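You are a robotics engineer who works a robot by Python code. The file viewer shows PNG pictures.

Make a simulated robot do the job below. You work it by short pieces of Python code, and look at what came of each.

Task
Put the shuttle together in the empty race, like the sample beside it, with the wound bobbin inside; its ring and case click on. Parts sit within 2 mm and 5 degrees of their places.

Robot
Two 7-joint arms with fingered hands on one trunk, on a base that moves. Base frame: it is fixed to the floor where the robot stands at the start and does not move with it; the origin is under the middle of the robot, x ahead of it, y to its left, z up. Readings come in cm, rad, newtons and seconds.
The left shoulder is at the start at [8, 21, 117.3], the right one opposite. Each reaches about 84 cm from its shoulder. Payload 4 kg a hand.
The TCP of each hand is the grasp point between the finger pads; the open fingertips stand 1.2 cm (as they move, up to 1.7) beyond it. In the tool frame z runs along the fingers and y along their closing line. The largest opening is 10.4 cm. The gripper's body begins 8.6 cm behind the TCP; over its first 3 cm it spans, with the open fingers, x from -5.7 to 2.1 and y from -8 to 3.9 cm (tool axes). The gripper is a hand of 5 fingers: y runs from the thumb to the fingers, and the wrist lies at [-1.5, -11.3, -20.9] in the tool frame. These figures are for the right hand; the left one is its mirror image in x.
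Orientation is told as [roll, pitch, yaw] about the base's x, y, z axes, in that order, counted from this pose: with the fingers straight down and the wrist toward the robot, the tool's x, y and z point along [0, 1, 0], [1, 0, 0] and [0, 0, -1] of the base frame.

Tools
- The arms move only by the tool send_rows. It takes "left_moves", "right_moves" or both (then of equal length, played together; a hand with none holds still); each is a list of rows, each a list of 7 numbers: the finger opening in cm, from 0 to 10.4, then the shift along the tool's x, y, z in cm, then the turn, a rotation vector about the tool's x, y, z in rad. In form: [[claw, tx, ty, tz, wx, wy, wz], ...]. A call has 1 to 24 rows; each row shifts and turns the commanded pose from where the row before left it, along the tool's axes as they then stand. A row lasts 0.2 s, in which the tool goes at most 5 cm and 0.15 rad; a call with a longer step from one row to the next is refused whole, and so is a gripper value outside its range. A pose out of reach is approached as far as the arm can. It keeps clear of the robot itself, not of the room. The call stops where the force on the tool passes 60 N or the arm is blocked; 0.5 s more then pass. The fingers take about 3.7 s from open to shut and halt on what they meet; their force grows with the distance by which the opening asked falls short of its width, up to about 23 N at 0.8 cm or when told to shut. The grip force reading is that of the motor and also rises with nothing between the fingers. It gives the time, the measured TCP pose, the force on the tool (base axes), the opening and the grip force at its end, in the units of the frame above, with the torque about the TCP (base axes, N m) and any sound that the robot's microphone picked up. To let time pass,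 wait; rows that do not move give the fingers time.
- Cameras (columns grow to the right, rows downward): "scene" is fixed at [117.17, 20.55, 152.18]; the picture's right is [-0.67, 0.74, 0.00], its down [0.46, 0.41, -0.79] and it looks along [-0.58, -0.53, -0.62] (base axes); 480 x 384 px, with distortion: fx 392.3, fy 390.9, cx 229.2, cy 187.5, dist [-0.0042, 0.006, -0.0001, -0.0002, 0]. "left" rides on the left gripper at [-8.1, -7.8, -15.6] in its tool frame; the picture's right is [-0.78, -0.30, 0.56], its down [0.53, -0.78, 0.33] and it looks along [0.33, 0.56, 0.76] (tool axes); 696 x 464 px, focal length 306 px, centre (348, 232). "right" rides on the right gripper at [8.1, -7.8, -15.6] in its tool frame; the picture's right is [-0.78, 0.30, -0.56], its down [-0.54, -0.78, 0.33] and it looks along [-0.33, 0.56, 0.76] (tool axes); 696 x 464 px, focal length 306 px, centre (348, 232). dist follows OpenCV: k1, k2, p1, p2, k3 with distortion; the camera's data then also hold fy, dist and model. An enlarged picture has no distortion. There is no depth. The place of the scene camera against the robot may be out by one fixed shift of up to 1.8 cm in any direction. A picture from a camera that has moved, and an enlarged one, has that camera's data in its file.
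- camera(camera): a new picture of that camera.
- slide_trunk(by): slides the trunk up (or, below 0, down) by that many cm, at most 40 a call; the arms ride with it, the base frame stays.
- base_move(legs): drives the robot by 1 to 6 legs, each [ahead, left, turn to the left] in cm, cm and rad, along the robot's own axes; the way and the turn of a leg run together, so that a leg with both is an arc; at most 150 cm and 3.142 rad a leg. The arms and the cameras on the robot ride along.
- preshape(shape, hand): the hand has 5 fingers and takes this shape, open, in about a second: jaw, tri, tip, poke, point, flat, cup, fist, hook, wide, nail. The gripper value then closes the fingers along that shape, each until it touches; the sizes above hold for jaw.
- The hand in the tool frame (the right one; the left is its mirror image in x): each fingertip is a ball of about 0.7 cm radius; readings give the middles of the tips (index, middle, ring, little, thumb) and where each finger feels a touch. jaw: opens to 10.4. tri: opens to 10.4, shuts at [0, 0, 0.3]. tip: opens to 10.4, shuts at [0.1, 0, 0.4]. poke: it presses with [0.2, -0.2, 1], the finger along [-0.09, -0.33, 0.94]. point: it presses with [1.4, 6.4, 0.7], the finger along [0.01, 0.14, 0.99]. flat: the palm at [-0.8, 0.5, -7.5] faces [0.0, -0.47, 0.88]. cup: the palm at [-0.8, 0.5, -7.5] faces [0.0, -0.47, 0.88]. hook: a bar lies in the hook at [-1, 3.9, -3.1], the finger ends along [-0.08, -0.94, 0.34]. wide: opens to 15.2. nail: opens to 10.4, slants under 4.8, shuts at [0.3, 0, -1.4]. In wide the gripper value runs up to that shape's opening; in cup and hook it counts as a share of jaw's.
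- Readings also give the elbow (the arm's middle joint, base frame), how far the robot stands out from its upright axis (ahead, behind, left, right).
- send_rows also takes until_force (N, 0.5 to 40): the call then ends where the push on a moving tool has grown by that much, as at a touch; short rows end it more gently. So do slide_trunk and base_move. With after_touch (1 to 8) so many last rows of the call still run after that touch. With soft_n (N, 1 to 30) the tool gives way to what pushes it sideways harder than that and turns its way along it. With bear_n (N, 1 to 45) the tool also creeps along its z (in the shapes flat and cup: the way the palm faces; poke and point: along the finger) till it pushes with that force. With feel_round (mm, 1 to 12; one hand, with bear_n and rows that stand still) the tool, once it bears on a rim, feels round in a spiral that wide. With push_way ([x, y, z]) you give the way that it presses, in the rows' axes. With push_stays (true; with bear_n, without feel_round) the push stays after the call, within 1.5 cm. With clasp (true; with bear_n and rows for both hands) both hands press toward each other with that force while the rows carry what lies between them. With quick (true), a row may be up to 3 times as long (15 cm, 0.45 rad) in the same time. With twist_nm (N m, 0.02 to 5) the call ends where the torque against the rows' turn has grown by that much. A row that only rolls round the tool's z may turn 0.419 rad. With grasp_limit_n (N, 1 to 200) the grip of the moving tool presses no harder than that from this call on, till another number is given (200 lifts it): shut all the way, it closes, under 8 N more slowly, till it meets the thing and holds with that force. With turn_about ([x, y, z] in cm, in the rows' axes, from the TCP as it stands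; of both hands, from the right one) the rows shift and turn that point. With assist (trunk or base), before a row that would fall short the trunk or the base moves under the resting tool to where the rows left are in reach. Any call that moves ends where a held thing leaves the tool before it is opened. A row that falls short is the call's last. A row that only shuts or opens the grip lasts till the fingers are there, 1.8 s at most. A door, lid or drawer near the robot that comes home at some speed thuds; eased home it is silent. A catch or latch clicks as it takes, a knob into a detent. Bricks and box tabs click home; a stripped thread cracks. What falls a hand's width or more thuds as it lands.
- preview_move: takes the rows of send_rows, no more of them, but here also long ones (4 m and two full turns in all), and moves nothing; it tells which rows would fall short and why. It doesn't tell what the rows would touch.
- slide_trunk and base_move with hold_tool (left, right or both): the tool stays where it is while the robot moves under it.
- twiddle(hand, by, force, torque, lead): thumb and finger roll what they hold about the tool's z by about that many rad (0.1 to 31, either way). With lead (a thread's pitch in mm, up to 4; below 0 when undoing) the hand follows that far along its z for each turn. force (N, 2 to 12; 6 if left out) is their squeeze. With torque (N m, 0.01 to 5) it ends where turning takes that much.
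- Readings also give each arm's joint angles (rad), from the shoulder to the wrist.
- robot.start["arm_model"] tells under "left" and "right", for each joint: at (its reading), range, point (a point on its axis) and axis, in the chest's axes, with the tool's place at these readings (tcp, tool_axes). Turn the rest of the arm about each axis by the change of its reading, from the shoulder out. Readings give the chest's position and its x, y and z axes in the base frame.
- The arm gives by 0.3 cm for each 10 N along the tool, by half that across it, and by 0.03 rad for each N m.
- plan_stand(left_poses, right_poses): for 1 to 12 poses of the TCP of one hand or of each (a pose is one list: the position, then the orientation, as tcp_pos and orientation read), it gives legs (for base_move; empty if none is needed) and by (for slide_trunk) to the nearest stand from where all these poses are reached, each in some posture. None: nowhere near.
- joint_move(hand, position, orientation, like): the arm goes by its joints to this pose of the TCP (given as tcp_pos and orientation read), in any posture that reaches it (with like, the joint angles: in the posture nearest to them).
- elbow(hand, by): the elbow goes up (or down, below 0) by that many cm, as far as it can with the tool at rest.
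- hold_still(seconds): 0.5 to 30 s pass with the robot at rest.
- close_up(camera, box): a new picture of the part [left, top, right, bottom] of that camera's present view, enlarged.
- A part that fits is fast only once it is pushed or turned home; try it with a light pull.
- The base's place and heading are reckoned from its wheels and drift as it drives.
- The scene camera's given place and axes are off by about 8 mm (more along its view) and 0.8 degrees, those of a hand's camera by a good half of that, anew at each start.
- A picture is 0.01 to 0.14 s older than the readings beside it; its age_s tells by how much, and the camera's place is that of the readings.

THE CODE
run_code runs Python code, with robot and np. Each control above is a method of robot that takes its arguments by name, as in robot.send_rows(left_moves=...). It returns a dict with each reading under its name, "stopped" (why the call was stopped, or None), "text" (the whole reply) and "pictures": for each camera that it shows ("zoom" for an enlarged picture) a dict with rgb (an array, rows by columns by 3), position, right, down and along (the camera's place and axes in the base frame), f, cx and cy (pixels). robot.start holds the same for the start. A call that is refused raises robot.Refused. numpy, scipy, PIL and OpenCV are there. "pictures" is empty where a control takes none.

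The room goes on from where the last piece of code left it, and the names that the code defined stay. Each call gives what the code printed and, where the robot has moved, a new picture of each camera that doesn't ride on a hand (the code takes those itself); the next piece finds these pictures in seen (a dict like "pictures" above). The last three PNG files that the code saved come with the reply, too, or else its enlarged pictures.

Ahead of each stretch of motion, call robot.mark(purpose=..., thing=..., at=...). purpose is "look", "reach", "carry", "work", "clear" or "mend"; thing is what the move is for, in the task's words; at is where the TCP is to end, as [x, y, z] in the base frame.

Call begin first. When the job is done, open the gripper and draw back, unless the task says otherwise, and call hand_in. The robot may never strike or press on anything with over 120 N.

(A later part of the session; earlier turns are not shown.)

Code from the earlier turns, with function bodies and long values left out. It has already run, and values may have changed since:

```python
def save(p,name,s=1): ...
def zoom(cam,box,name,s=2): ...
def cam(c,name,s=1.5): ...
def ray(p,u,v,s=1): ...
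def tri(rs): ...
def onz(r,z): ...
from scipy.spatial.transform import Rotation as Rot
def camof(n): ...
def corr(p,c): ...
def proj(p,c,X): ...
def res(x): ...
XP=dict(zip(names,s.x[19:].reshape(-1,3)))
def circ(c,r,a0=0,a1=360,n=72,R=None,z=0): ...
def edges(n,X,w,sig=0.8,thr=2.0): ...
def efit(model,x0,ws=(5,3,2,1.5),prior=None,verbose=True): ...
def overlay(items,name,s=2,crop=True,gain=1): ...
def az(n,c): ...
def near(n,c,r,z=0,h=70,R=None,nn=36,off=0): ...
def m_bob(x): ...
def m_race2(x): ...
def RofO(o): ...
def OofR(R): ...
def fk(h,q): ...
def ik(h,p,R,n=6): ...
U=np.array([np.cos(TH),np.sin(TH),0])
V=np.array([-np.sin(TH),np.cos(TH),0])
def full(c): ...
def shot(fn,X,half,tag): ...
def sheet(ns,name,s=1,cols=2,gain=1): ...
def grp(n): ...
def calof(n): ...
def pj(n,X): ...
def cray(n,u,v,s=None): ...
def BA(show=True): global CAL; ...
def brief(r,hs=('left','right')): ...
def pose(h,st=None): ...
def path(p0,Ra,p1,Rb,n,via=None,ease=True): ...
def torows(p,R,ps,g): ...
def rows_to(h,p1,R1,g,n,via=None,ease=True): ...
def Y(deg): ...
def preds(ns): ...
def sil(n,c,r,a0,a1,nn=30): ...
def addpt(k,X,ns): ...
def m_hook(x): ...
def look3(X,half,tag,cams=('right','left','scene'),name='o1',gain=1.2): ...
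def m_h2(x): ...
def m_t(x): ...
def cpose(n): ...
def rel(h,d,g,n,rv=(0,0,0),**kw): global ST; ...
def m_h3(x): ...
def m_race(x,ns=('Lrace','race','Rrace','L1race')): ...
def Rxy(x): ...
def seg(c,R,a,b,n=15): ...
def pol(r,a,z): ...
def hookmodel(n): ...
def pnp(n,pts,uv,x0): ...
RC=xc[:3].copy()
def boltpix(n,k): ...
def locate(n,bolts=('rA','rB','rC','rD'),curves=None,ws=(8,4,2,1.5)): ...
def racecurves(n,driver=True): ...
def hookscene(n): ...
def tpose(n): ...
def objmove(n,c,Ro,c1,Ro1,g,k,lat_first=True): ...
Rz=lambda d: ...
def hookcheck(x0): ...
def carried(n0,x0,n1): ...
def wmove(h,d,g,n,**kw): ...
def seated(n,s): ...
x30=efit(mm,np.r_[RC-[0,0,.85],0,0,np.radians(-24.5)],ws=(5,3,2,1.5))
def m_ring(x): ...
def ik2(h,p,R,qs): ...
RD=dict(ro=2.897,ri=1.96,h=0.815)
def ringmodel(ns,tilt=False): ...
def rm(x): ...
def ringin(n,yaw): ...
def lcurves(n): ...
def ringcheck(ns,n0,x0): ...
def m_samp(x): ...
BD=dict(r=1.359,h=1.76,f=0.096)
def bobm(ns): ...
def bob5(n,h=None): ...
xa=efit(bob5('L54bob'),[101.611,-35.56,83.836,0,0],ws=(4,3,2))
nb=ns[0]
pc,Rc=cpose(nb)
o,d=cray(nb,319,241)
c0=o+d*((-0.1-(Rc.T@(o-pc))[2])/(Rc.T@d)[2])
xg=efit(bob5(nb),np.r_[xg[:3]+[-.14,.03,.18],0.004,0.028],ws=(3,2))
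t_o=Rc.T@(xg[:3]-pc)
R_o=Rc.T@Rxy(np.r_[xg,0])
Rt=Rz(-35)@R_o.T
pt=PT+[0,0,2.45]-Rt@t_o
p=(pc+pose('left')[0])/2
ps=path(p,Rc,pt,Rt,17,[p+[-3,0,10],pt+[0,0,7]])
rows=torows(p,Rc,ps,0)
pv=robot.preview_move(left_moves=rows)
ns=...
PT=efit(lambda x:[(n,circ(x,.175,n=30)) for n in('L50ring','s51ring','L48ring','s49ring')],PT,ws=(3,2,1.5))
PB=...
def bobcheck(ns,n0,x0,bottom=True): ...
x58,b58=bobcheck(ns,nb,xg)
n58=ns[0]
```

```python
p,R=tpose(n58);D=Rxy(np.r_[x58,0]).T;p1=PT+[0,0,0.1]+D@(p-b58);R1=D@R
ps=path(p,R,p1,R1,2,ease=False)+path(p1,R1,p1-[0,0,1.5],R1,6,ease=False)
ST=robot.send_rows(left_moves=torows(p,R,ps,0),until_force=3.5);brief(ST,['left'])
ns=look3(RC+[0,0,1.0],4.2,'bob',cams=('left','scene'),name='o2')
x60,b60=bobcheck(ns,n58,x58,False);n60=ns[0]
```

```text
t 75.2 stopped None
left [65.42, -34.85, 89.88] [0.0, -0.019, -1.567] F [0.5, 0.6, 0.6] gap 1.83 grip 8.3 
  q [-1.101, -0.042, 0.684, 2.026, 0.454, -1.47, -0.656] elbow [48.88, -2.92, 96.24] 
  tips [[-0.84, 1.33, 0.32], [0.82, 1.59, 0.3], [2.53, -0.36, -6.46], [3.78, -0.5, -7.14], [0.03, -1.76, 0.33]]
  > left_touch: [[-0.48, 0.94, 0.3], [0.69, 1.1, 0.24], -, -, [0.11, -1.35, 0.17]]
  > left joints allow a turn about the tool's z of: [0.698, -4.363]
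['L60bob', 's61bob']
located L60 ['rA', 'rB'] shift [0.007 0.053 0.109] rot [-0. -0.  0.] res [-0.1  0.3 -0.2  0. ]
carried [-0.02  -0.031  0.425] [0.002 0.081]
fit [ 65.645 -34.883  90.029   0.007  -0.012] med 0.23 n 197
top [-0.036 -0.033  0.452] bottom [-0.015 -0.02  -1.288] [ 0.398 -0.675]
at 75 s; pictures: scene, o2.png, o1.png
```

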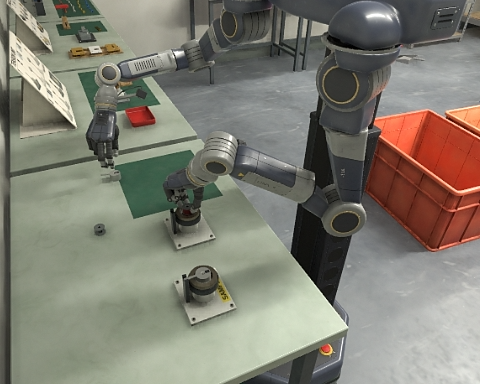

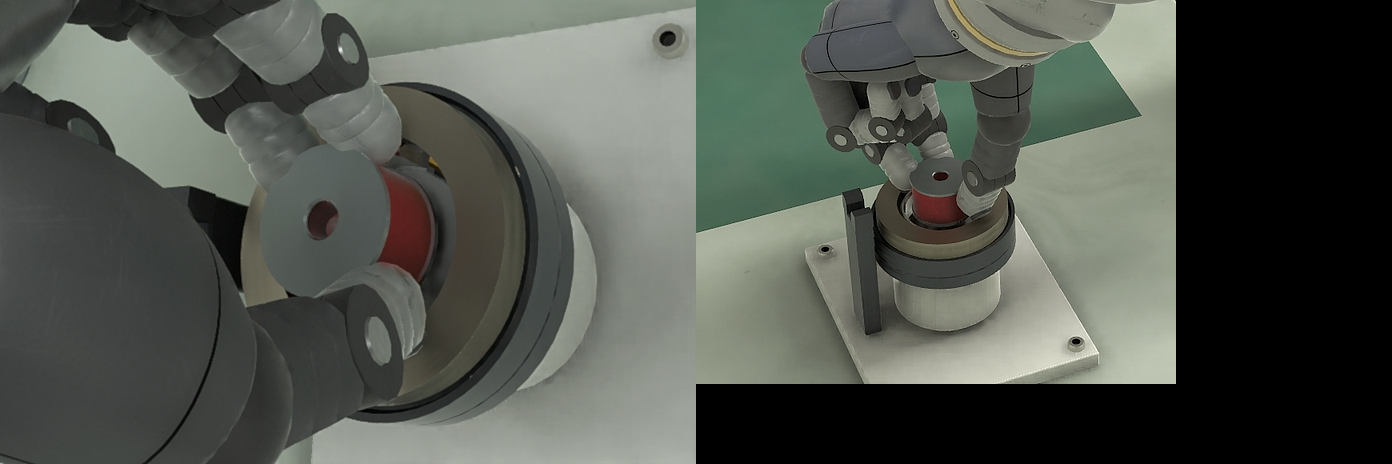

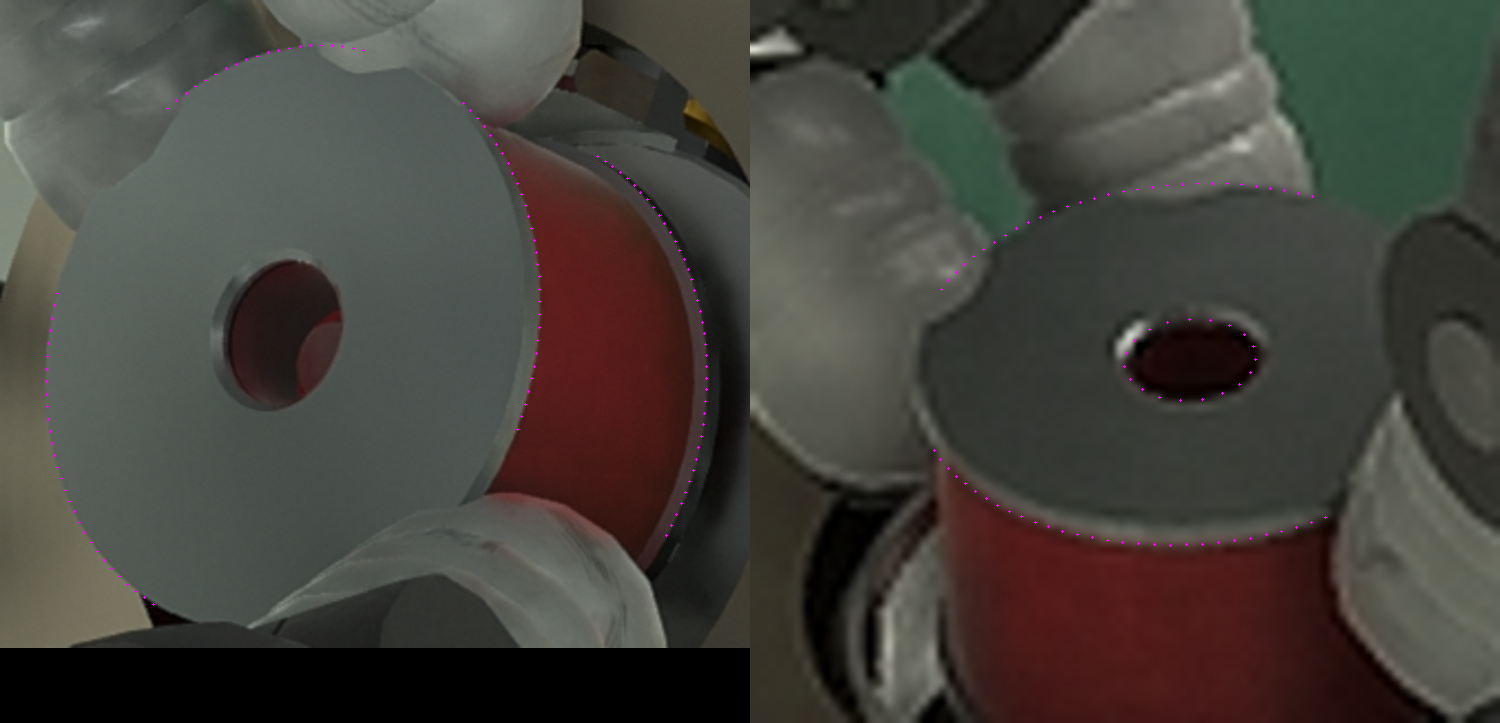

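```python
R=pose('left')[1];up=R.T@np.array([0,0,1.])
robot.mark(purpose='clear',thing='wound bobbin',at=[65.4,-34.85,94])
rows=[[0,*map(float,-up*0.15),0,0,0],[3.5,0,0,0,0,0,0]]+[[3.5,*map(float,up*d),0,0,0] for d in(0.6,1.2,1.4,1.0)]
ST=robot.send_rows(left_moves=rows);brief(ST,['left'])
ns=look3(RC+[0,0,1.0],4.2,'bob',cams=('left','scene'),name='o2')
locate(ns[0],bolts=('rA','rB'),curves=lcurves(ns[0]))
mm=lambda x:[(n,circ(x[:3],BD['r'])) for n in ns]
xb=efit(mm,PT-[0,0,.53],ws=(5,3,2));print(xb-RC)
PT=efit(lambda x:[(n,circ(x,.175,n=30)) for n in ns],PT,ws=(3,2,1.5));print('post',PT-RC)
overlay(mm(xb)+[(n,circ(PT,.175,n=16)) for n in ns],'o1')
nc=look3(XP['case'],4.5,'case',cams=('right','scene'),name='o3')
```

```text
t 77.6 stopped None
left [65.75, -34.95, 93.85] [0.002, -0.021, -1.564] F [-0.3, -0.6, 0.3] gap 3.33 grip 0.1 
  q [-1.063, 0.075, 0.696, 2.101, 0.41, -1.651, -0.656] elbow [49.27, -6.67, 96.46] 
  tips [[-0.78, 2.46, 0.42], [0.83, 2.5, 0.44], [2.44, -0.69, -5.63], [3.59, -0.84, -6.23], [-0.02, -2.54, 0.32]]
  > left joints allow a turn about the tool's z of: [0.524, -4.363]
['L62bob', 's63bob']
located L62 ['rA', 'rB'] shift [-0.051  0.052  0.087] rot [-0.001  0.     0.   ] res [ 0.3  0.5 -0.4  0.4]
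fit [ 65.683 -34.908  89.092] med 0.27 n 138
[-0.019 -0.029  1.188]
fit [ 65.682 -34.825  89.635] med 0.28 n 47
post [-0.02   0.054  1.731]
['R64case', 's65case']
at 78 s; pictures: scene, o2.png, o1.png, o3.png
```

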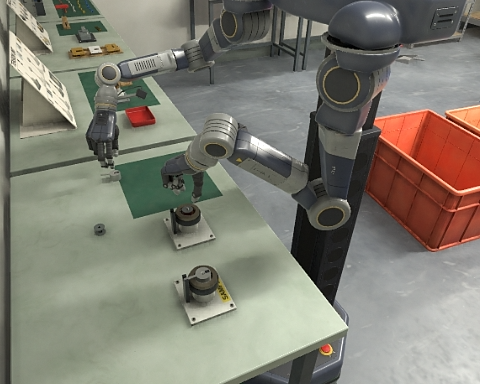

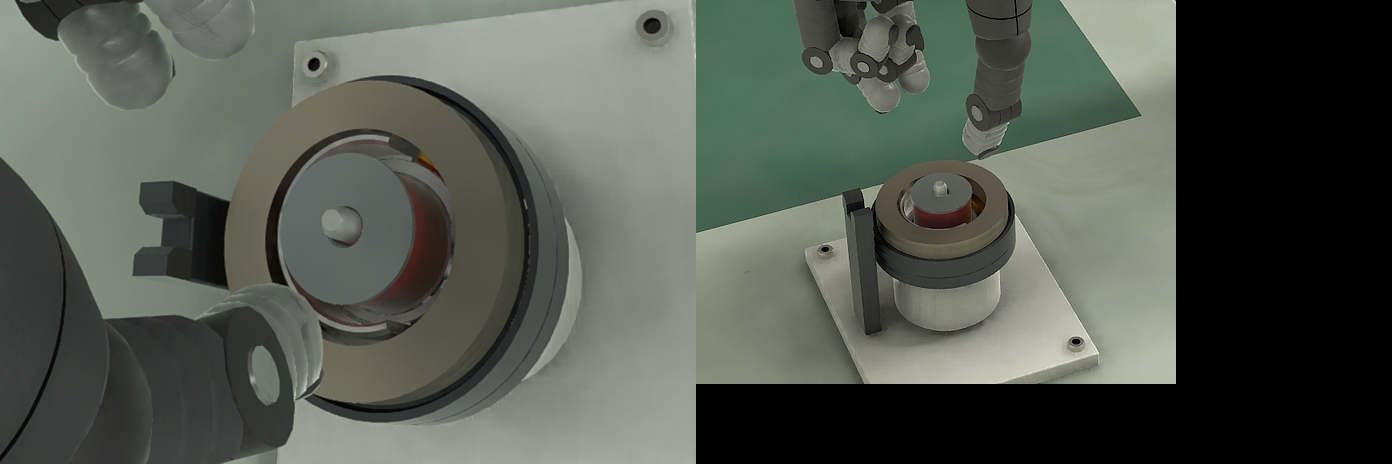

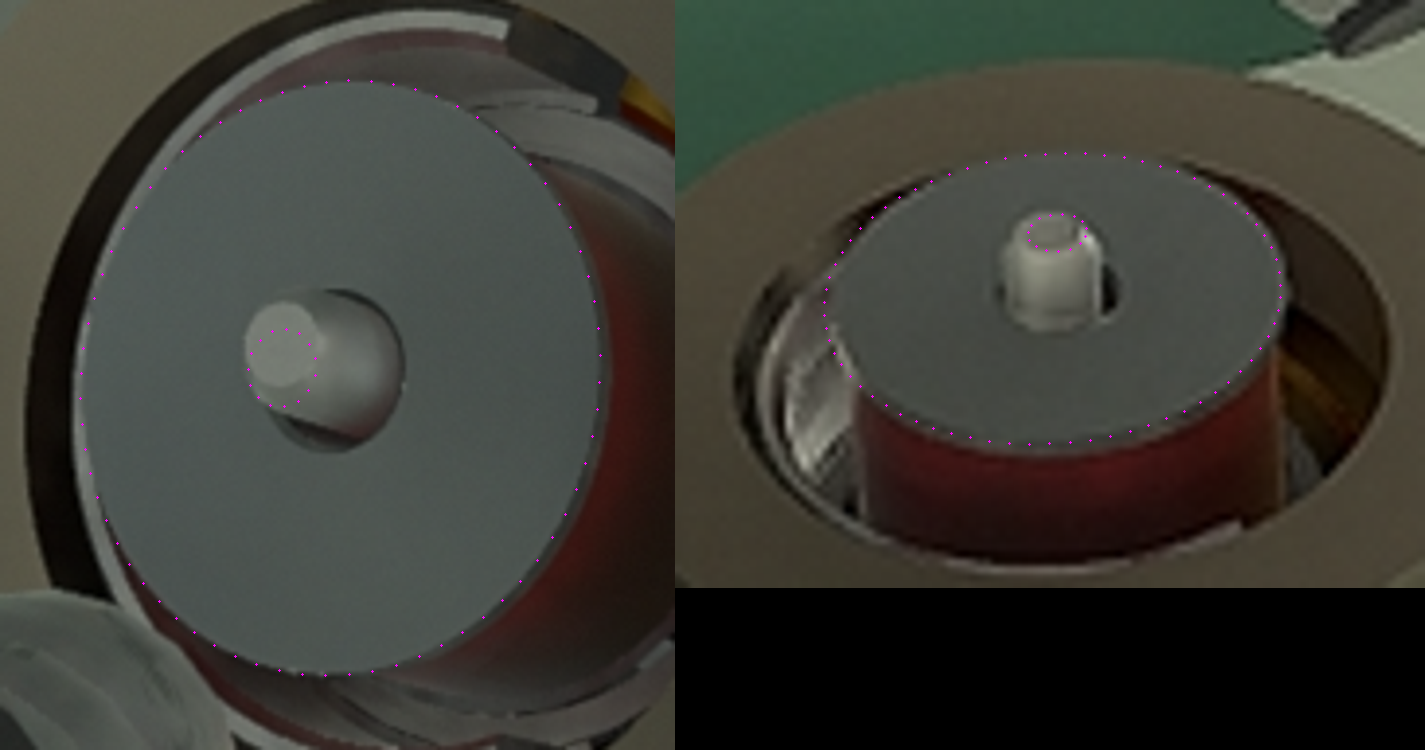

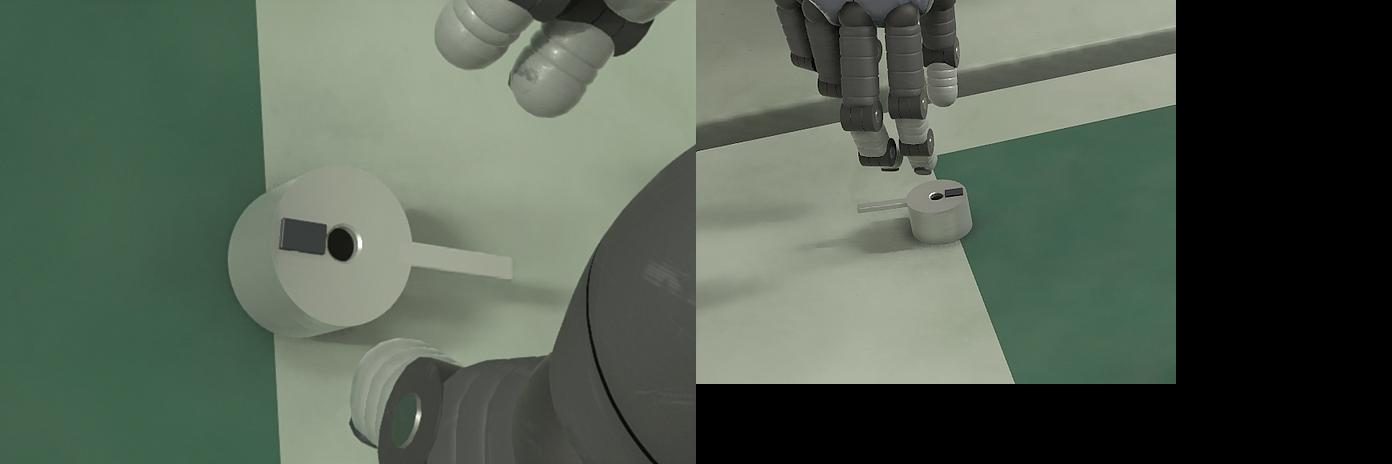

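```python
PT=efit(lambda x:[(n,circ(x,.175,n=30)) for n in ns],RC+[-0.01,-0.05,1.68],ws=(2,1.5));print('post',PT-RC)
for n,u,v,sg in [('L62bob',391,137,1),('L62bob',389,142,1),('L62bob',386,330,-1)]:
    d=onz(cray(n,u,v),RC[2]+0.56)-PT;print(n,np.hypot(*d[:2]),np.degrees(np.arctan2(d[1],d[0]))+sg*108.3)
for u,v in[(140,184),(173,181),(133,274),(167,275)]:
    d=onz(cray('L62bob',u,v),RC[2]+2.0)-RC;print('notch',d@U,d@V)
c0=onz(cray('R64case',344,243),84.25);ends=[onz(cray('R64case',u,v),84.25)-c0 for u,v in[(513,258),(512,279),(412,242),(410,267)]];print(c0,ends)
e=(ends[0]+ends[1])/2;yaw=np.arctan2(e[1],e[0]);print(np.degrees(yaw))
CD=dict(r=1.576,h=2.12,w=0.21)
def casem(n,held=False,bottom=True):
    def m(x):
        c=x[:3];R=Rxy(x[:6]);h,w=(x[6],x[7]) if len(x)>6 else (CD['h'],CD['w'])
        L=[circ(c,CD['r'],125,215,40,R),circ(c,CD['r'],-50,-12,15,R),circ(c,CD['r'],12,28,8,R),circ(c,CD['r'],62,84,8,R)] if held else [circ(c,CD['r'],12,348,100,R)]
        L+=[seg(c,R,[1.7,w,0],[3.8,w,0],25),seg(c,R,[1.7,-w,0],[3.8,-w,0],25)]
        if bottom: L+=[circ(c,CD['r'],135,225,40,R,-h)]
        return [(n,X) for X in L]
    return m
xk=efit(casem('R64case'),[*c0,0,0,yaw,2.12,.21],ws=(5,3,2),prior=lambda x:x[3:5]*3000);overlay(casem('R64case')(xk),'o1');print(np.degrees(xk[5]))
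p,R=cpose('R64');print(R.T@(xk[:3]-p))
```

```text
fit [ 65.678 -34.935  89.585] med 0.19 n 56
post [-0.024 -0.056  1.681]
L62bob 1.8387075630754783 -25.81104210329549
L62bob 1.7378152436707028 -25.586924594946353
L62bob 1.8238298259680947 -24.779005830541422
notch 4.139936871267542 -0.8644476624056008
notch 3.3324802711776025 -0.8825839998618439
notch 4.1189136381476885 0.8654088950876729
notch 3.3042186777400895 0.8904313732841974
[ 64.383 -68.053  84.25 ] [array([ 3.51 , -2.049,  0.   ]), array([ 3.244, -2.406,  0.   ]), array([ 1.409, -0.659,  0.   ]), array([ 1.112, -1.067,  0.   ])]
-33.406834243114176
fit [ 64.514 -68.085  84.008  -0.     -0.     -0.581   2.061   0.237] med 0.01 n 189
-33.27041072698637
[-0.016  0.057  4.762]
at 78 s; pictures: o1.png
```

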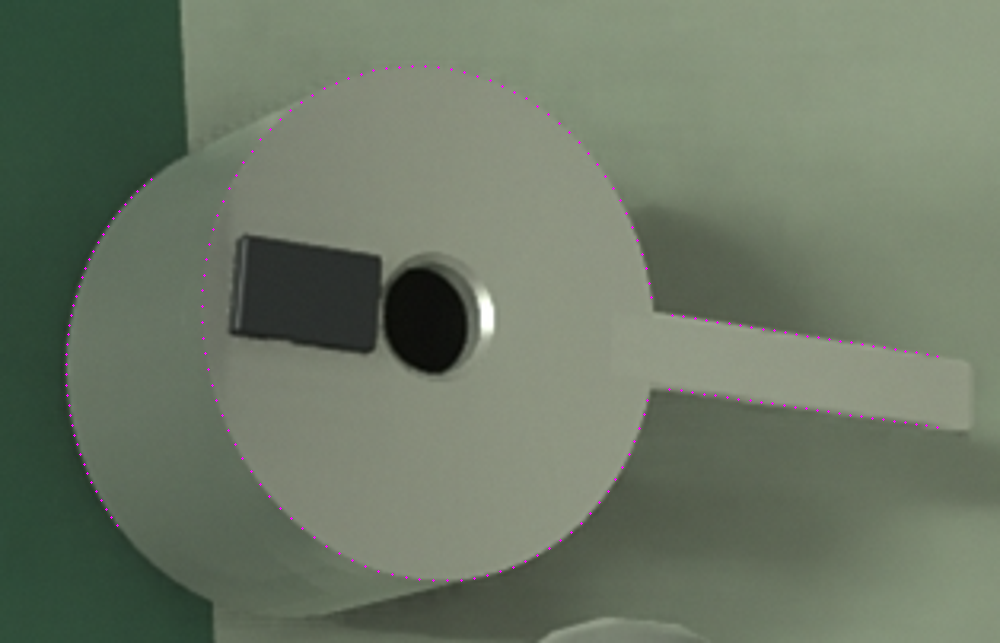

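```python
CD.update(h=2.061,w=0.237)
Rg=Y(38)@Rot.from_rotvec([-0.01,0,0]).as_matrix();pg=xk[:3]+[0,0,0.04]-Rg@[0.03,0.0,0.25]
rr=torows(p,R,path(p,R,pg,Rg,12),4.8)
pl,Rl=pose('left');rl=rows_to('left',[66,-10,100],Y(-85),6.0,12,via=[pl+[0,4,6]])
pv=robot.preview_move(left_moves=rl,right_moves=rr);print(pv['text'])
if pv['text'].startswith('every'):
    robot.mark(purpose='reach',thing='bobbin case',at=pg.tolist())
    ST=robot.send_rows(left_moves=rl,right_moves=rr);brief(ST)
    nc=look3(XP['case'],4,'case',cams=('right','scene'),name='o3')
    x=efit(casem(nc[0]),xk[:6],ws=(14,10,6,4,2),prior=lambda x:x[3:5]*300);overlay(casem(nc[0])(x),'o1');p,R=cpose(nc[0]);print(p,R.T@(x[:3]-p),np.degrees(x[3:]))
```

```text
left hand would fall short: row 12 (row 12: the arm would meet the robot's body; short by 1.5 cm and 0.0 rad; another posture of the arm reaches the last pose; with assist the robot looks for a place from which the rows are in reach)
left fingertips at the last pose, as now bent (base frame): [[65.2, -12.6, 99.7], [66.9, -12.5, 99.7], [68.3, -9.2, 105.8], [69.4, -9.0, 106.4], [65.7, -7.5, 99.9]]
right fingertips at the last pose, as now bent (base frame): [[66.5, -65.4, 84.1], [67.7, -66.8, 84.1], [65.6, -70.5, 89.9], [66.2, -71.4, 90.6], [62.1, -70.0, 84.1]]
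at 78 s; pictures: scene
```

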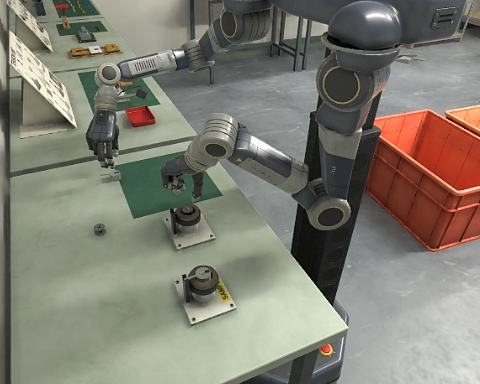

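```python
rl=rows_to('left',[67,-12,96],Y(-88),6.0,11,via=[pl+[0,4,3]])
rr=torows(p,R,path(p,R,pg,Rg,11),4.8)
pv=robot.preview_move(left_moves=rl,right_moves=rr);print(pv['text'])
if pv['text'].startswith('every'):
    robot.mark(purpose='reach',thing='bobbin case',at=pg.tolist())
    ST=robot.send_rows(left_moves=rl,right_moves=rr);brief(ST)
    nc=look3(XP['case'],4,'case',cams=('right','scene'),name='o3')
    x=efit(casem(nc[0]),xk[:6],ws=(14,10,6,4,2),prior=lambda x:x[3:5]*300);overlay(casem(nc[0])(x),'o1');p,R=cpose(nc[0]);print(p,R.T@(x[:3]-p),np.degrees(x[3:]))
```

```text
every row is in reach
left fingertips at the last pose, as now bent (base frame): [[66.1, -14.6, 95.7], [67.8, -14.5, 95.7], [69.4, -11.3, 101.7], [70.4, -11.2, 102.4], [66.8, -9.5, 95.9]]
right fingertips at the last pose, as now bent (base frame): [[66.6, -65.4, 84.1], [67.7, -66.8, 84.1], [65.6, -70.5, 90.0], [66.2, -71.4, 90.7], [62.1, -70.0, 84.1]]
t 80.7 stopped None
left [66.84, -11.82, 96.35] [0.002, 0.002, -1.545] F [-0.5, -0.5, 0.6] gap 6.0 grip 0.1 
  q [-0.853, -0.464, 1.36, 2.32, 1.196, -1.868, -1.016] elbow [44.29, 6.48, 99.65] 
  tips [[-0.88, 3.65, 0.35], [0.82, 3.7, 0.37], [2.44, -0.69, -5.63], [3.59, -0.84, -6.23], [0.06, -3.78, 0.32]]
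right [64.72, -67.93, 84.47] [-0.003, -0.005, 0.662] F [0.6, -0.3, 1.0] gap 4.7 grip 0.0 
  q [1.33, 0.937, -1.593, 1.358, 1.55, -1.11, -1.178] elbow [27.95, -67.72, 108.7] 
  tips [[0.89, 3.05, 0.39], [-0.87, 3.12, 0.45], [-2.52, -0.7, -5.52], [-3.64, -0.74, -6.25], [0.09, -3.26, 0.3]]
  > left joints allow a turn about the tool's z of: [1.396, -0.524]
  > right joints allow a turn about the tool's z of: [2.793, -2.269]
['R66case', 's67case']
fit [  64.557  -68.179   84.071    0.001    0.001 -126.248] med 0.03 n 168
[ 64.692 -68.01   84.448] [-0.05  -0.212  0.376] [    0.075     0.075 -7233.494]
at 81 s; pictures: scene, o3.png, o1.png
```

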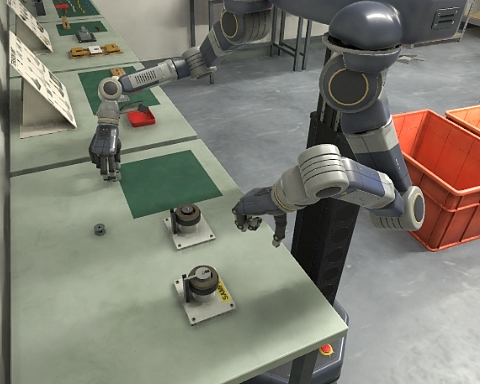

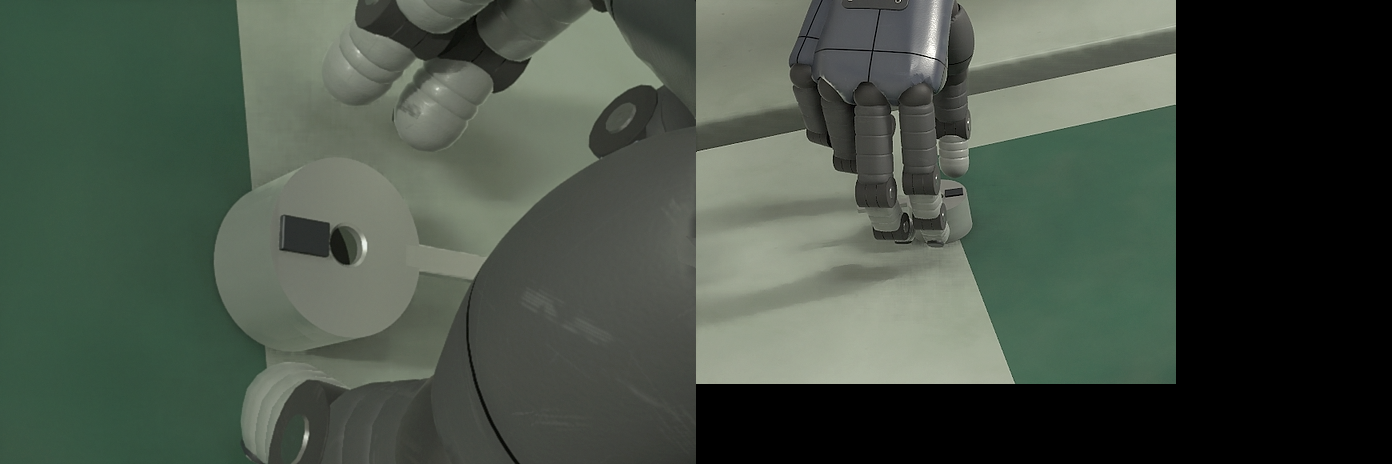

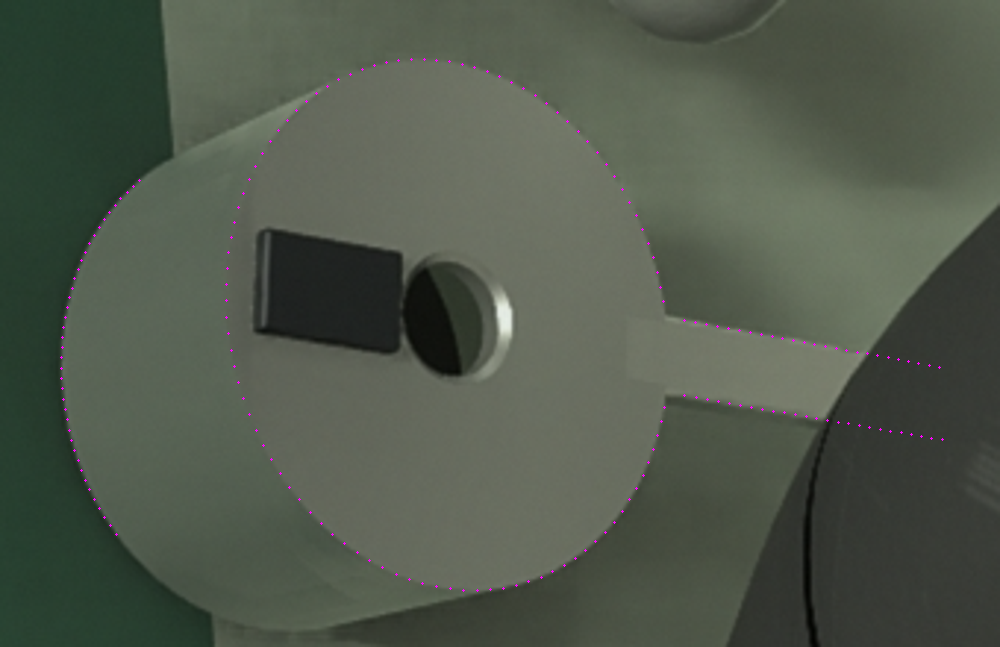

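```python
rows=[[4.8,-0.12,0,0.22,-0.02,0,0],[0,0,0,0,0,0,0],[0,0,0,0,0,0,0]]
ST=robot.send_rows(right_moves=rows,grasp_limit_n=8);brief(ST,['right'])
nc=look3(XP['case'],3.2,'case',cams=('right',),name='o3')
def casem(n,held=True,bottom=True):
    def m(x):
        c=x[:3];R=Rxy(x[:6]);h,w=CD['h'],CD['w']
        L=[circ(c,CD['r'],125,215,40,R),circ(c,CD['r'],-50,-12,15,R),circ(c,CD['r'],12,26,8,R),circ(c,CD['r'],64,80,8,R)]
        L+=[seg(c,R,[1.7,w,0],[2.7,w,0],25),seg(c,R,[1.7,-w,0],[2.5,-w,0],25)]
        if bottom: L+=[circ(c,CD['r'],135,215,40,R,-h)]
        return [(n,X) for X in L]
    return m
x[5]=np.radians(-33.4);x1=carried('R66case',x,nc[0]);x1[2]+=0.2;x1[3:5]=0
x68=efit(casem(nc[0]),x1,ws=(14,10,6,4,2),prior=lambda x:(x[3:]-x1[3:])*30);overlay(casem(nc[0])(x68),'o1');p,R=cpose(nc[0]);print(p,R.T@(x68[:3]-p),np.degrees(x68[3:]))
```

```text
t 82.8 stopped None
right [64.78, -68.27, 84.24] [0.001, -0.025, 0.663] F [0.1, -0.5, 0.2] gap 2.33 grip 6.1 
  q [1.332, 0.925, -1.583, 1.335, 1.571, -1.114, -1.211] elbow [27.82, -67.57, 108.4] 
  tips [[0.93, 1.74, 0.32], [-0.86, 1.79, 0.39], [-2.56, -0.76, -5.98], [-3.59, -0.79, -6.61], [-0.01, -2.17, 0.33]]
  > left_mean force: [-0.07, -0.05, 0.09]
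  > right_mean force: [0.07, 0.06, -0.26]
  > right_touch: [[0.58, 1.22, 0.46], [-0.62, 1.17, 0.38], -, -, [0.02, -1.59, 0.22]]
  > right joints allow a turn about the tool's z of: [2.967, -2.094]
['R68case']
fit [ 64.62  -68.133  84.126   0.002   0.002  -0.613] med 0.04 n 160
[ 64.818 -68.091  84.271] [ 0.088 -0.186  0.14 ] [  0.113   0.115 -35.14 ]
at 83 s; pictures: scene, o3.png, o1.png
```

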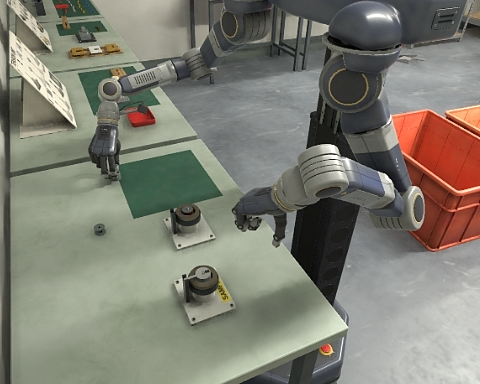

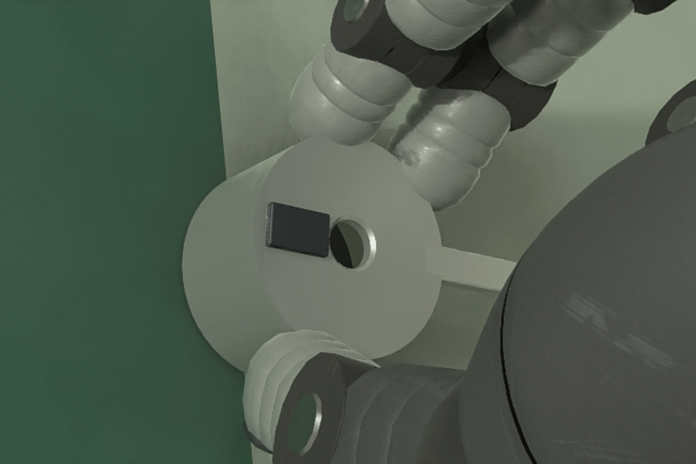

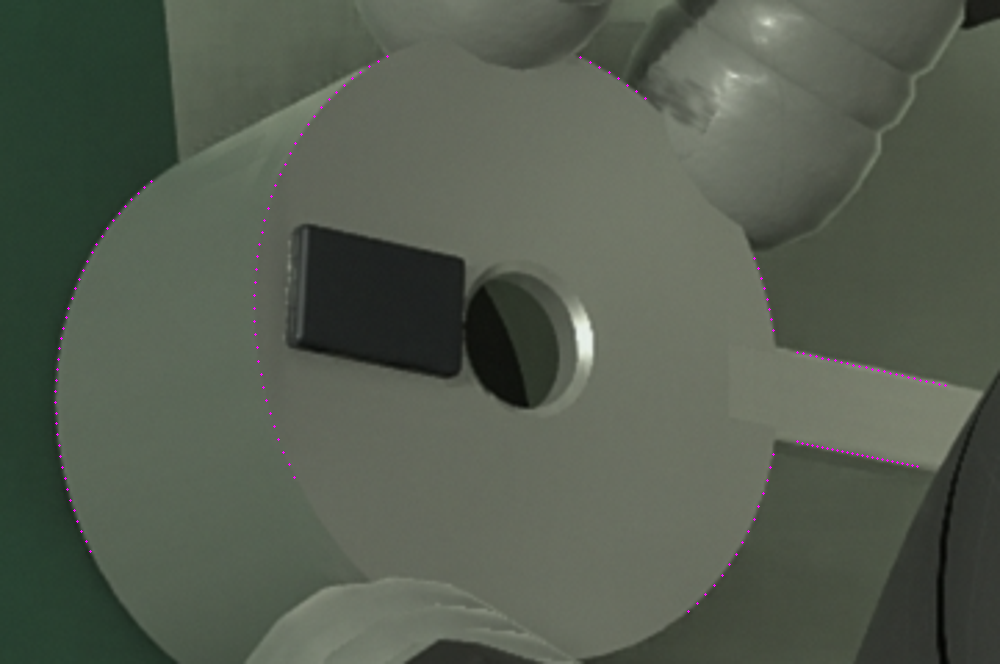

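```python
robot.mark(purpose='carry',thing='bobbin case',at=[65.8,-34.85,89.7])
R=pose('right')[1];up=R.T@np.array([0,0,1.])
ST=robot.send_rows(right_moves=[[0,*map(float,up*d),0,0,0] for d in(0.4,0.8,0.8,0.8)]);brief(ST,['right'])
nc=look3(pose('right')[0]-[0,0,.6],3.2,'case',cams=('right',),name='o3')
x1=carried('R68case',x68,nc[0])
x69=efit(casem(nc[0]),x1,ws=(8,4,2),prior=lambda x:(x[3:]-x1[3:])*10);overlay(casem(nc[0])(x69),'o1');pc,Rc=cpose(nc[0]);print(Rc.T@(x69[:3]-pc),np.degrees(x69[3:]));n69=nc[0]
t_o=Rc.T@(x69[:3]-pc);R_o=Rc.T@Rxy(x69)
Rt=Rz(-24.0)@R_o.T;pt=PT+[0,0,2.06+0.1]-Rt@t_o;print(pt,OofR(Rt))
p=(pc+pose('right')[0])/2
ps=path(p,Rc,pt,Rt,16,[p+[0,2,9],pt+[0,0,6]]);print(np.array([a for a,_ in ps])[-7:])
rows=torows(p,Rc,ps,0);pv=robot.preview_move(right_moves=rows);print(pv['text'])
```

```text
t 84.0 stopped None
right [64.95, -68.14, 87.11] [0.001, -0.025, 0.663] F [-0.3, 1.0, -0.5] gap 2.27 grip 6.8 
  q [1.34, 0.976, -1.567, 1.393, 1.592, -1.141, -1.155] elbow [27.42, -68.31, 109.45] 
  tips [[0.85, 1.67, 0.41], [-0.87, 1.7, 0.25], [-2.54, -0.46, -6.54], [-3.75, -0.58, -6.96], [-0.01, -2.17, 0.33]]
  > right_touch: [[0.57, 1.32, 0.37], [-0.69, 1.24, 0.22], -, -, [0.03, -1.66, 0.23]]
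  > right joints allow a turn about the tool's z of: [2.793, -2.269]
['R69case']
fit [ 64.565 -68.172  86.764  -0.001  -0.015  -0.613] med 0.02 n 157
[ 0.085 -0.192  0.174] [ -0.052  -0.879 -35.148]
[ 65.868 -34.848  91.921] [ 0.011 -0.014  0.855]
[[ 65.608 -42.971  95.315]
 [ 65.706 -39.904  94.977]
 [ 65.779 -37.611  94.424]
 [ 65.828 -36.103  93.746]
 [ 65.855 -35.269  93.043]
 [ 65.866 -34.921  92.408]
 [ 65.868 -34.848  91.921]]
every row is in reach
right fingertips at the last pose, as now bent (base frame): [[66.1, -33.0, 91.6], [67.4, -34.2, 91.7], [67.2, -36.9, 98.4], [68.0, -37.9, 98.9], [64.2, -36.5, 91.6]]
at 84 s; pictures: scene, o3.png, o1.png
```

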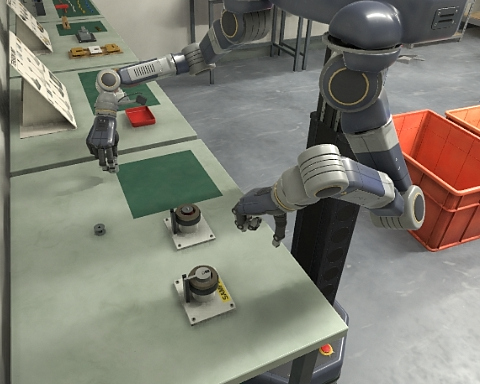

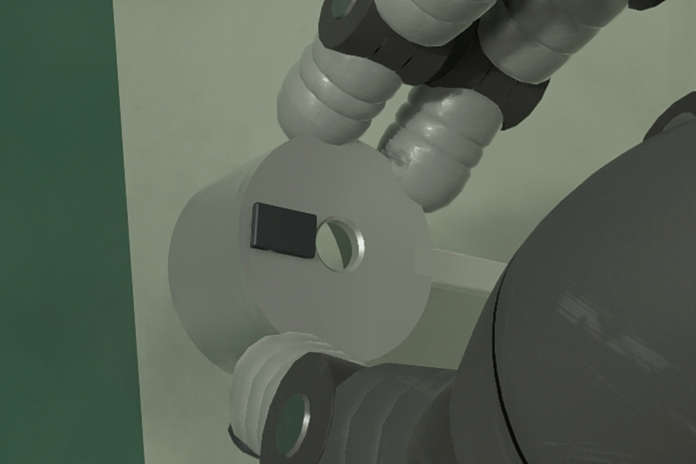

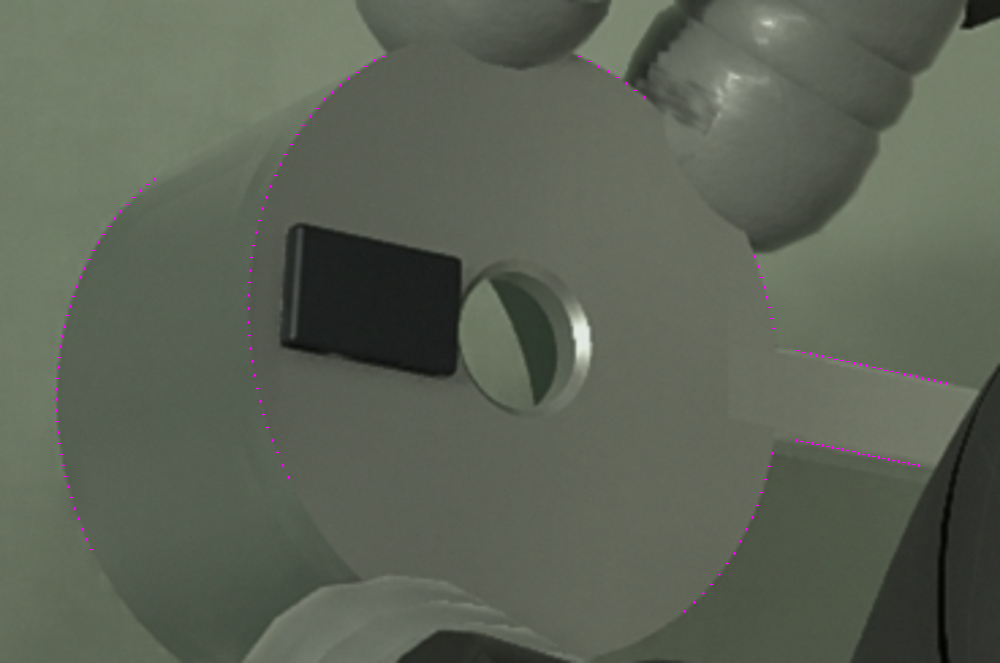

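```python
ST=robot.send_rows(right_moves=rows);brief(ST,['right'])
ns=look3(RC+[0,0,1.5],4.2,'case',name='o2')
```

```text
t 88.3 stopped None
right [65.64, -34.86, 92.05] [0.013, -0.018, 0.855] F [-0.4, 0.0, 0.3] gap 2.31 grip 8.1 
  q [0.831, 0.857, -1.761, 2.014, 0.909, -1.061, -0.077] elbow [39.29, -66.89, 106.86] 
  tips [[0.95, 1.71, 0.41], [-0.9, 1.88, 0.42], [-2.54, -0.46, -6.54], [-3.75, -0.58, -6.96], [-0.01, -2.17, 0.33]]
  > right_touch: [[0.67, 1.32, 0.38], [-0.7, 1.28, 0.25], -, -, [-0.03, -1.68, 0.25]]
  > right joints allow a turn about the tool's z of: [1.571, -3.316]
['R70case', 'L71case', 's72case']
at 88 s; pictures: scene, o2.png
```

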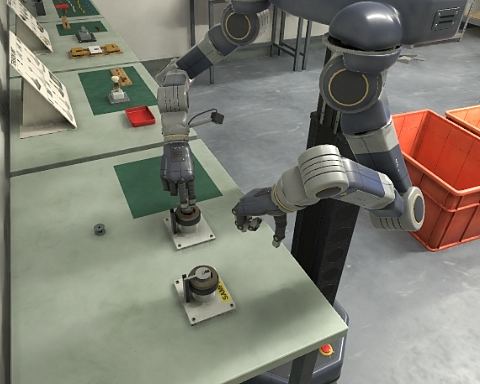

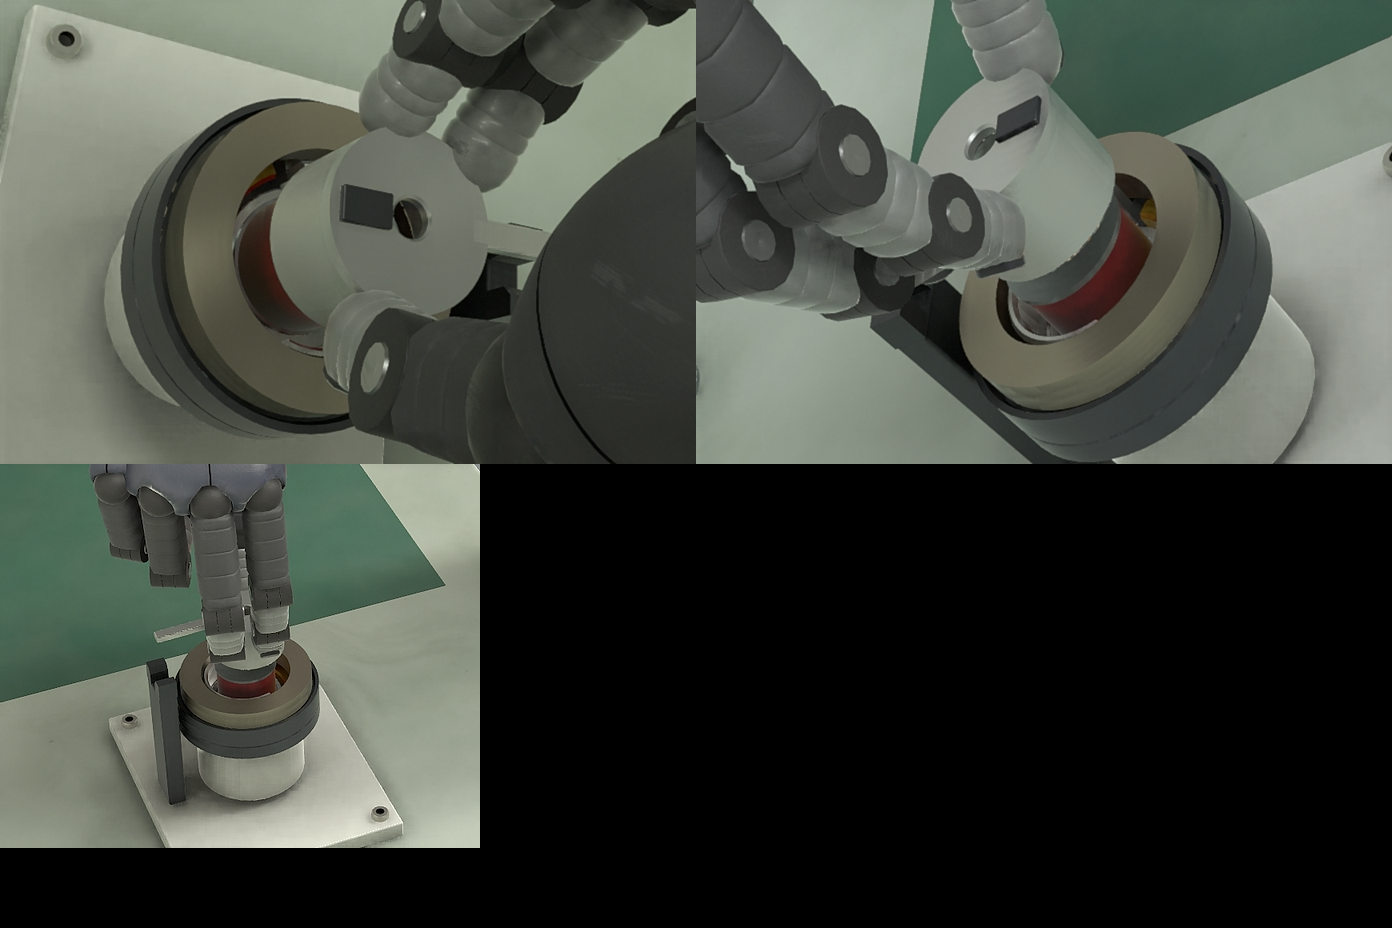

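```python
RG=RC+[-0.003,0.01,0.725]
def casecheck(ns,n0,x0,bottom=True):
    r,l,s=ns
    cr=[circ(RG,RD['ro'],100,230,40),circ(RG,RD['ri'],120,230,40)];cl=[circ(RG,RD['ro'],50,220,40),circ(RG,RD['ri'],60,200,40)]
    locate(r,bolts=('rA','rB'),curves=cr);locate(l,bolts=('rA','rB','rD'),curves=cl)
    x1=carried(n0,x0,r);print('carried',x1[:3]-RC,np.degrees(x1[3:]))
    def mm(x):
        c=x[:3];R=Rxy(x)
        o=casem(r,bottom=bottom)(x)+[(l,circ(c,CD['r'],120,205,30,R)),(l,circ(c,CD['r'],285,330,20,R))]
        if bottom: o+=[(l,circ(c,CD['r'],80,180,40,R,-CD['h'])),(s,circ(c,CD['r'],10,100,30,R,-CD['h']))]
        return o
    x=efit(mm,x1,ws=(6,4,2,1.5),prior=lambda x:(x[3:]-x1[3:])*20);overlay(mm(x)+[(r,X) for X in cr]+[(l,X) for X in cl],'o1');b=x[:3]+Rxy(x)@[0,0,-CD['h']]
    print('top',x[:3]-RC,'bottom',b-RC,np.degrees(x[3:]));return x,b
x70,b70=casecheck(ns,n69,x69);n70=ns[0];print(PT-RC,xb-RC)
```

```text
located R70 ['rA', 'rB'] shift [ 0.032  0.141 -0.003] rot [0. 0. 0.] res [ 0.2 -0.   0.1  0. ]
located L71 ['rA', 'rB', 'rD'] shift [ 0.012 -0.026  0.031] rot [ 0.    -0.001 -0.   ] res [ 0.2 -0.2 -0.3 -0.  -0.5  0.1]
carried [-0.25  -0.041  3.916] [  0.223  -0.093 -23.964]
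fit [ 65.451 -34.905  91.892  -0.002   0.012  -0.452] med 0.03 n 257
top [-0.251 -0.026  3.988] bottom [-0.277 -0.03   1.927] [ -0.1     0.711 -25.87 ]
[-0.024 -0.056  1.681] [-0.019 -0.029  1.188]
at 88 s; pictures: o1.png
```

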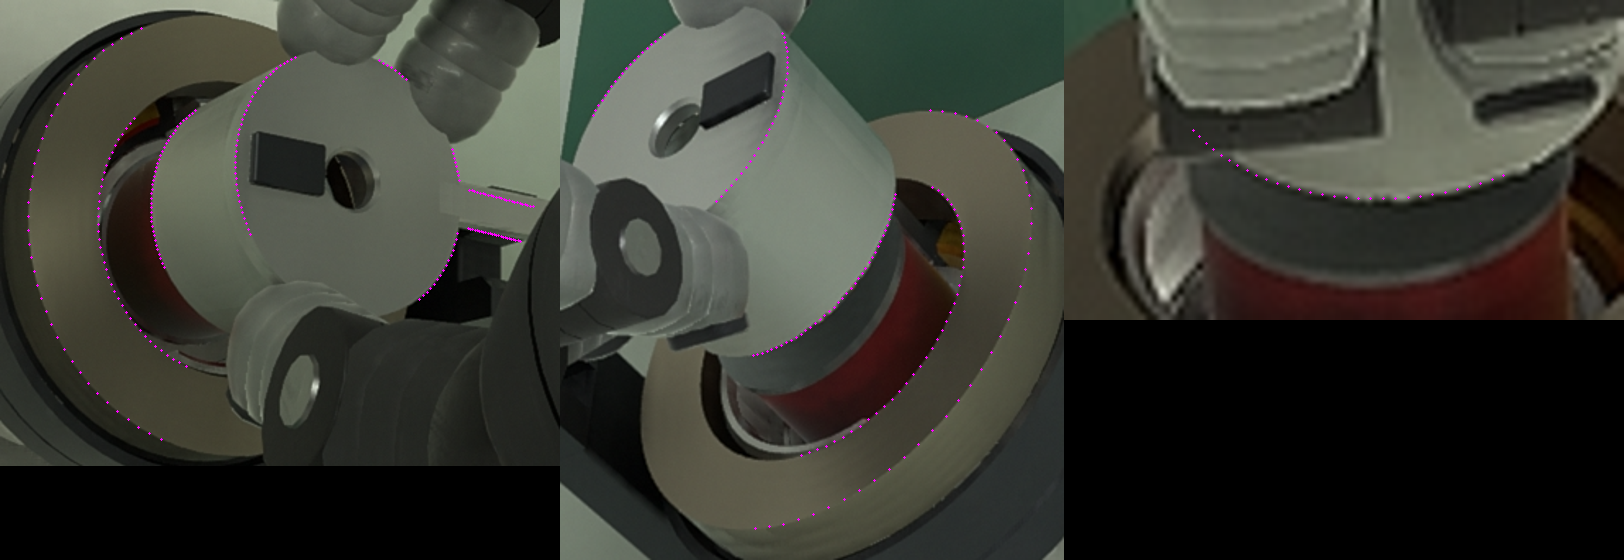

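```python
rows,p1=objmove(n70,b70,Rxy(x70),RC+[-0.02,-0.04,1.38],Rz(-24.1),0,3)
ST=robot.send_rows(right_moves=rows);brief(ST,['right'])
ns=look3(RC+[0,0,1.5],4.2,'case',name='o2')
x73,b73=casecheck(ns,n70,x70);n73=ns[0]
```

```text
t 89.2 stopped None
right [65.76, -34.94, 91.48] [0.005, -0.023, 0.882] F [0.0, -0.7, -0.9] gap 2.31 grip 8.4 
  q [0.833, 0.859, -1.772, 1.993, 0.923, -1.037, -0.122] elbow [39.29, -66.89, 106.86] 
  tips [[0.95, 1.71, 0.41], [-0.91, 1.64, 0.41], [-2.54, -0.46, -6.54], [-3.75, -0.58, -6.96], [-0.01, -2.17, 0.33]]
  > right_touch: [[0.7, 1.31, 0.37], [-0.69, 1.33, 0.3], -, -, [0.0, -1.62, 0.29]]
  > right joints allow a turn about the tool's z of: [1.745, -3.316]
['R73case', 'L74case', 's75case']
located R73 ['rA', 'rB'] shift [0.013 0.095 0.018] rot [ 0. -0.  0.] res [-0.   0.  -0.2  0. ]
located L74 ['rA', 'rB', 'rD'] shift [ 0.016 -0.034  0.038] rot [ 0.    -0.001 -0.   ] res [ 0.3 -0.1 -0.3  0.  -0.4  0.2]
carried [-0.046  0.001  3.48 ] [ -0.103   0.087 -24.32 ]
fit [ 65.638 -34.849  91.385  -0.007  -0.     -0.436] med 0.02 n 252
top [-0.064  0.03   3.481] bottom [-0.063  0.015  1.42 ] [ -0.405  -0.029 -24.983]
at 89 s; pictures: scene, o2.png, o1.png
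```

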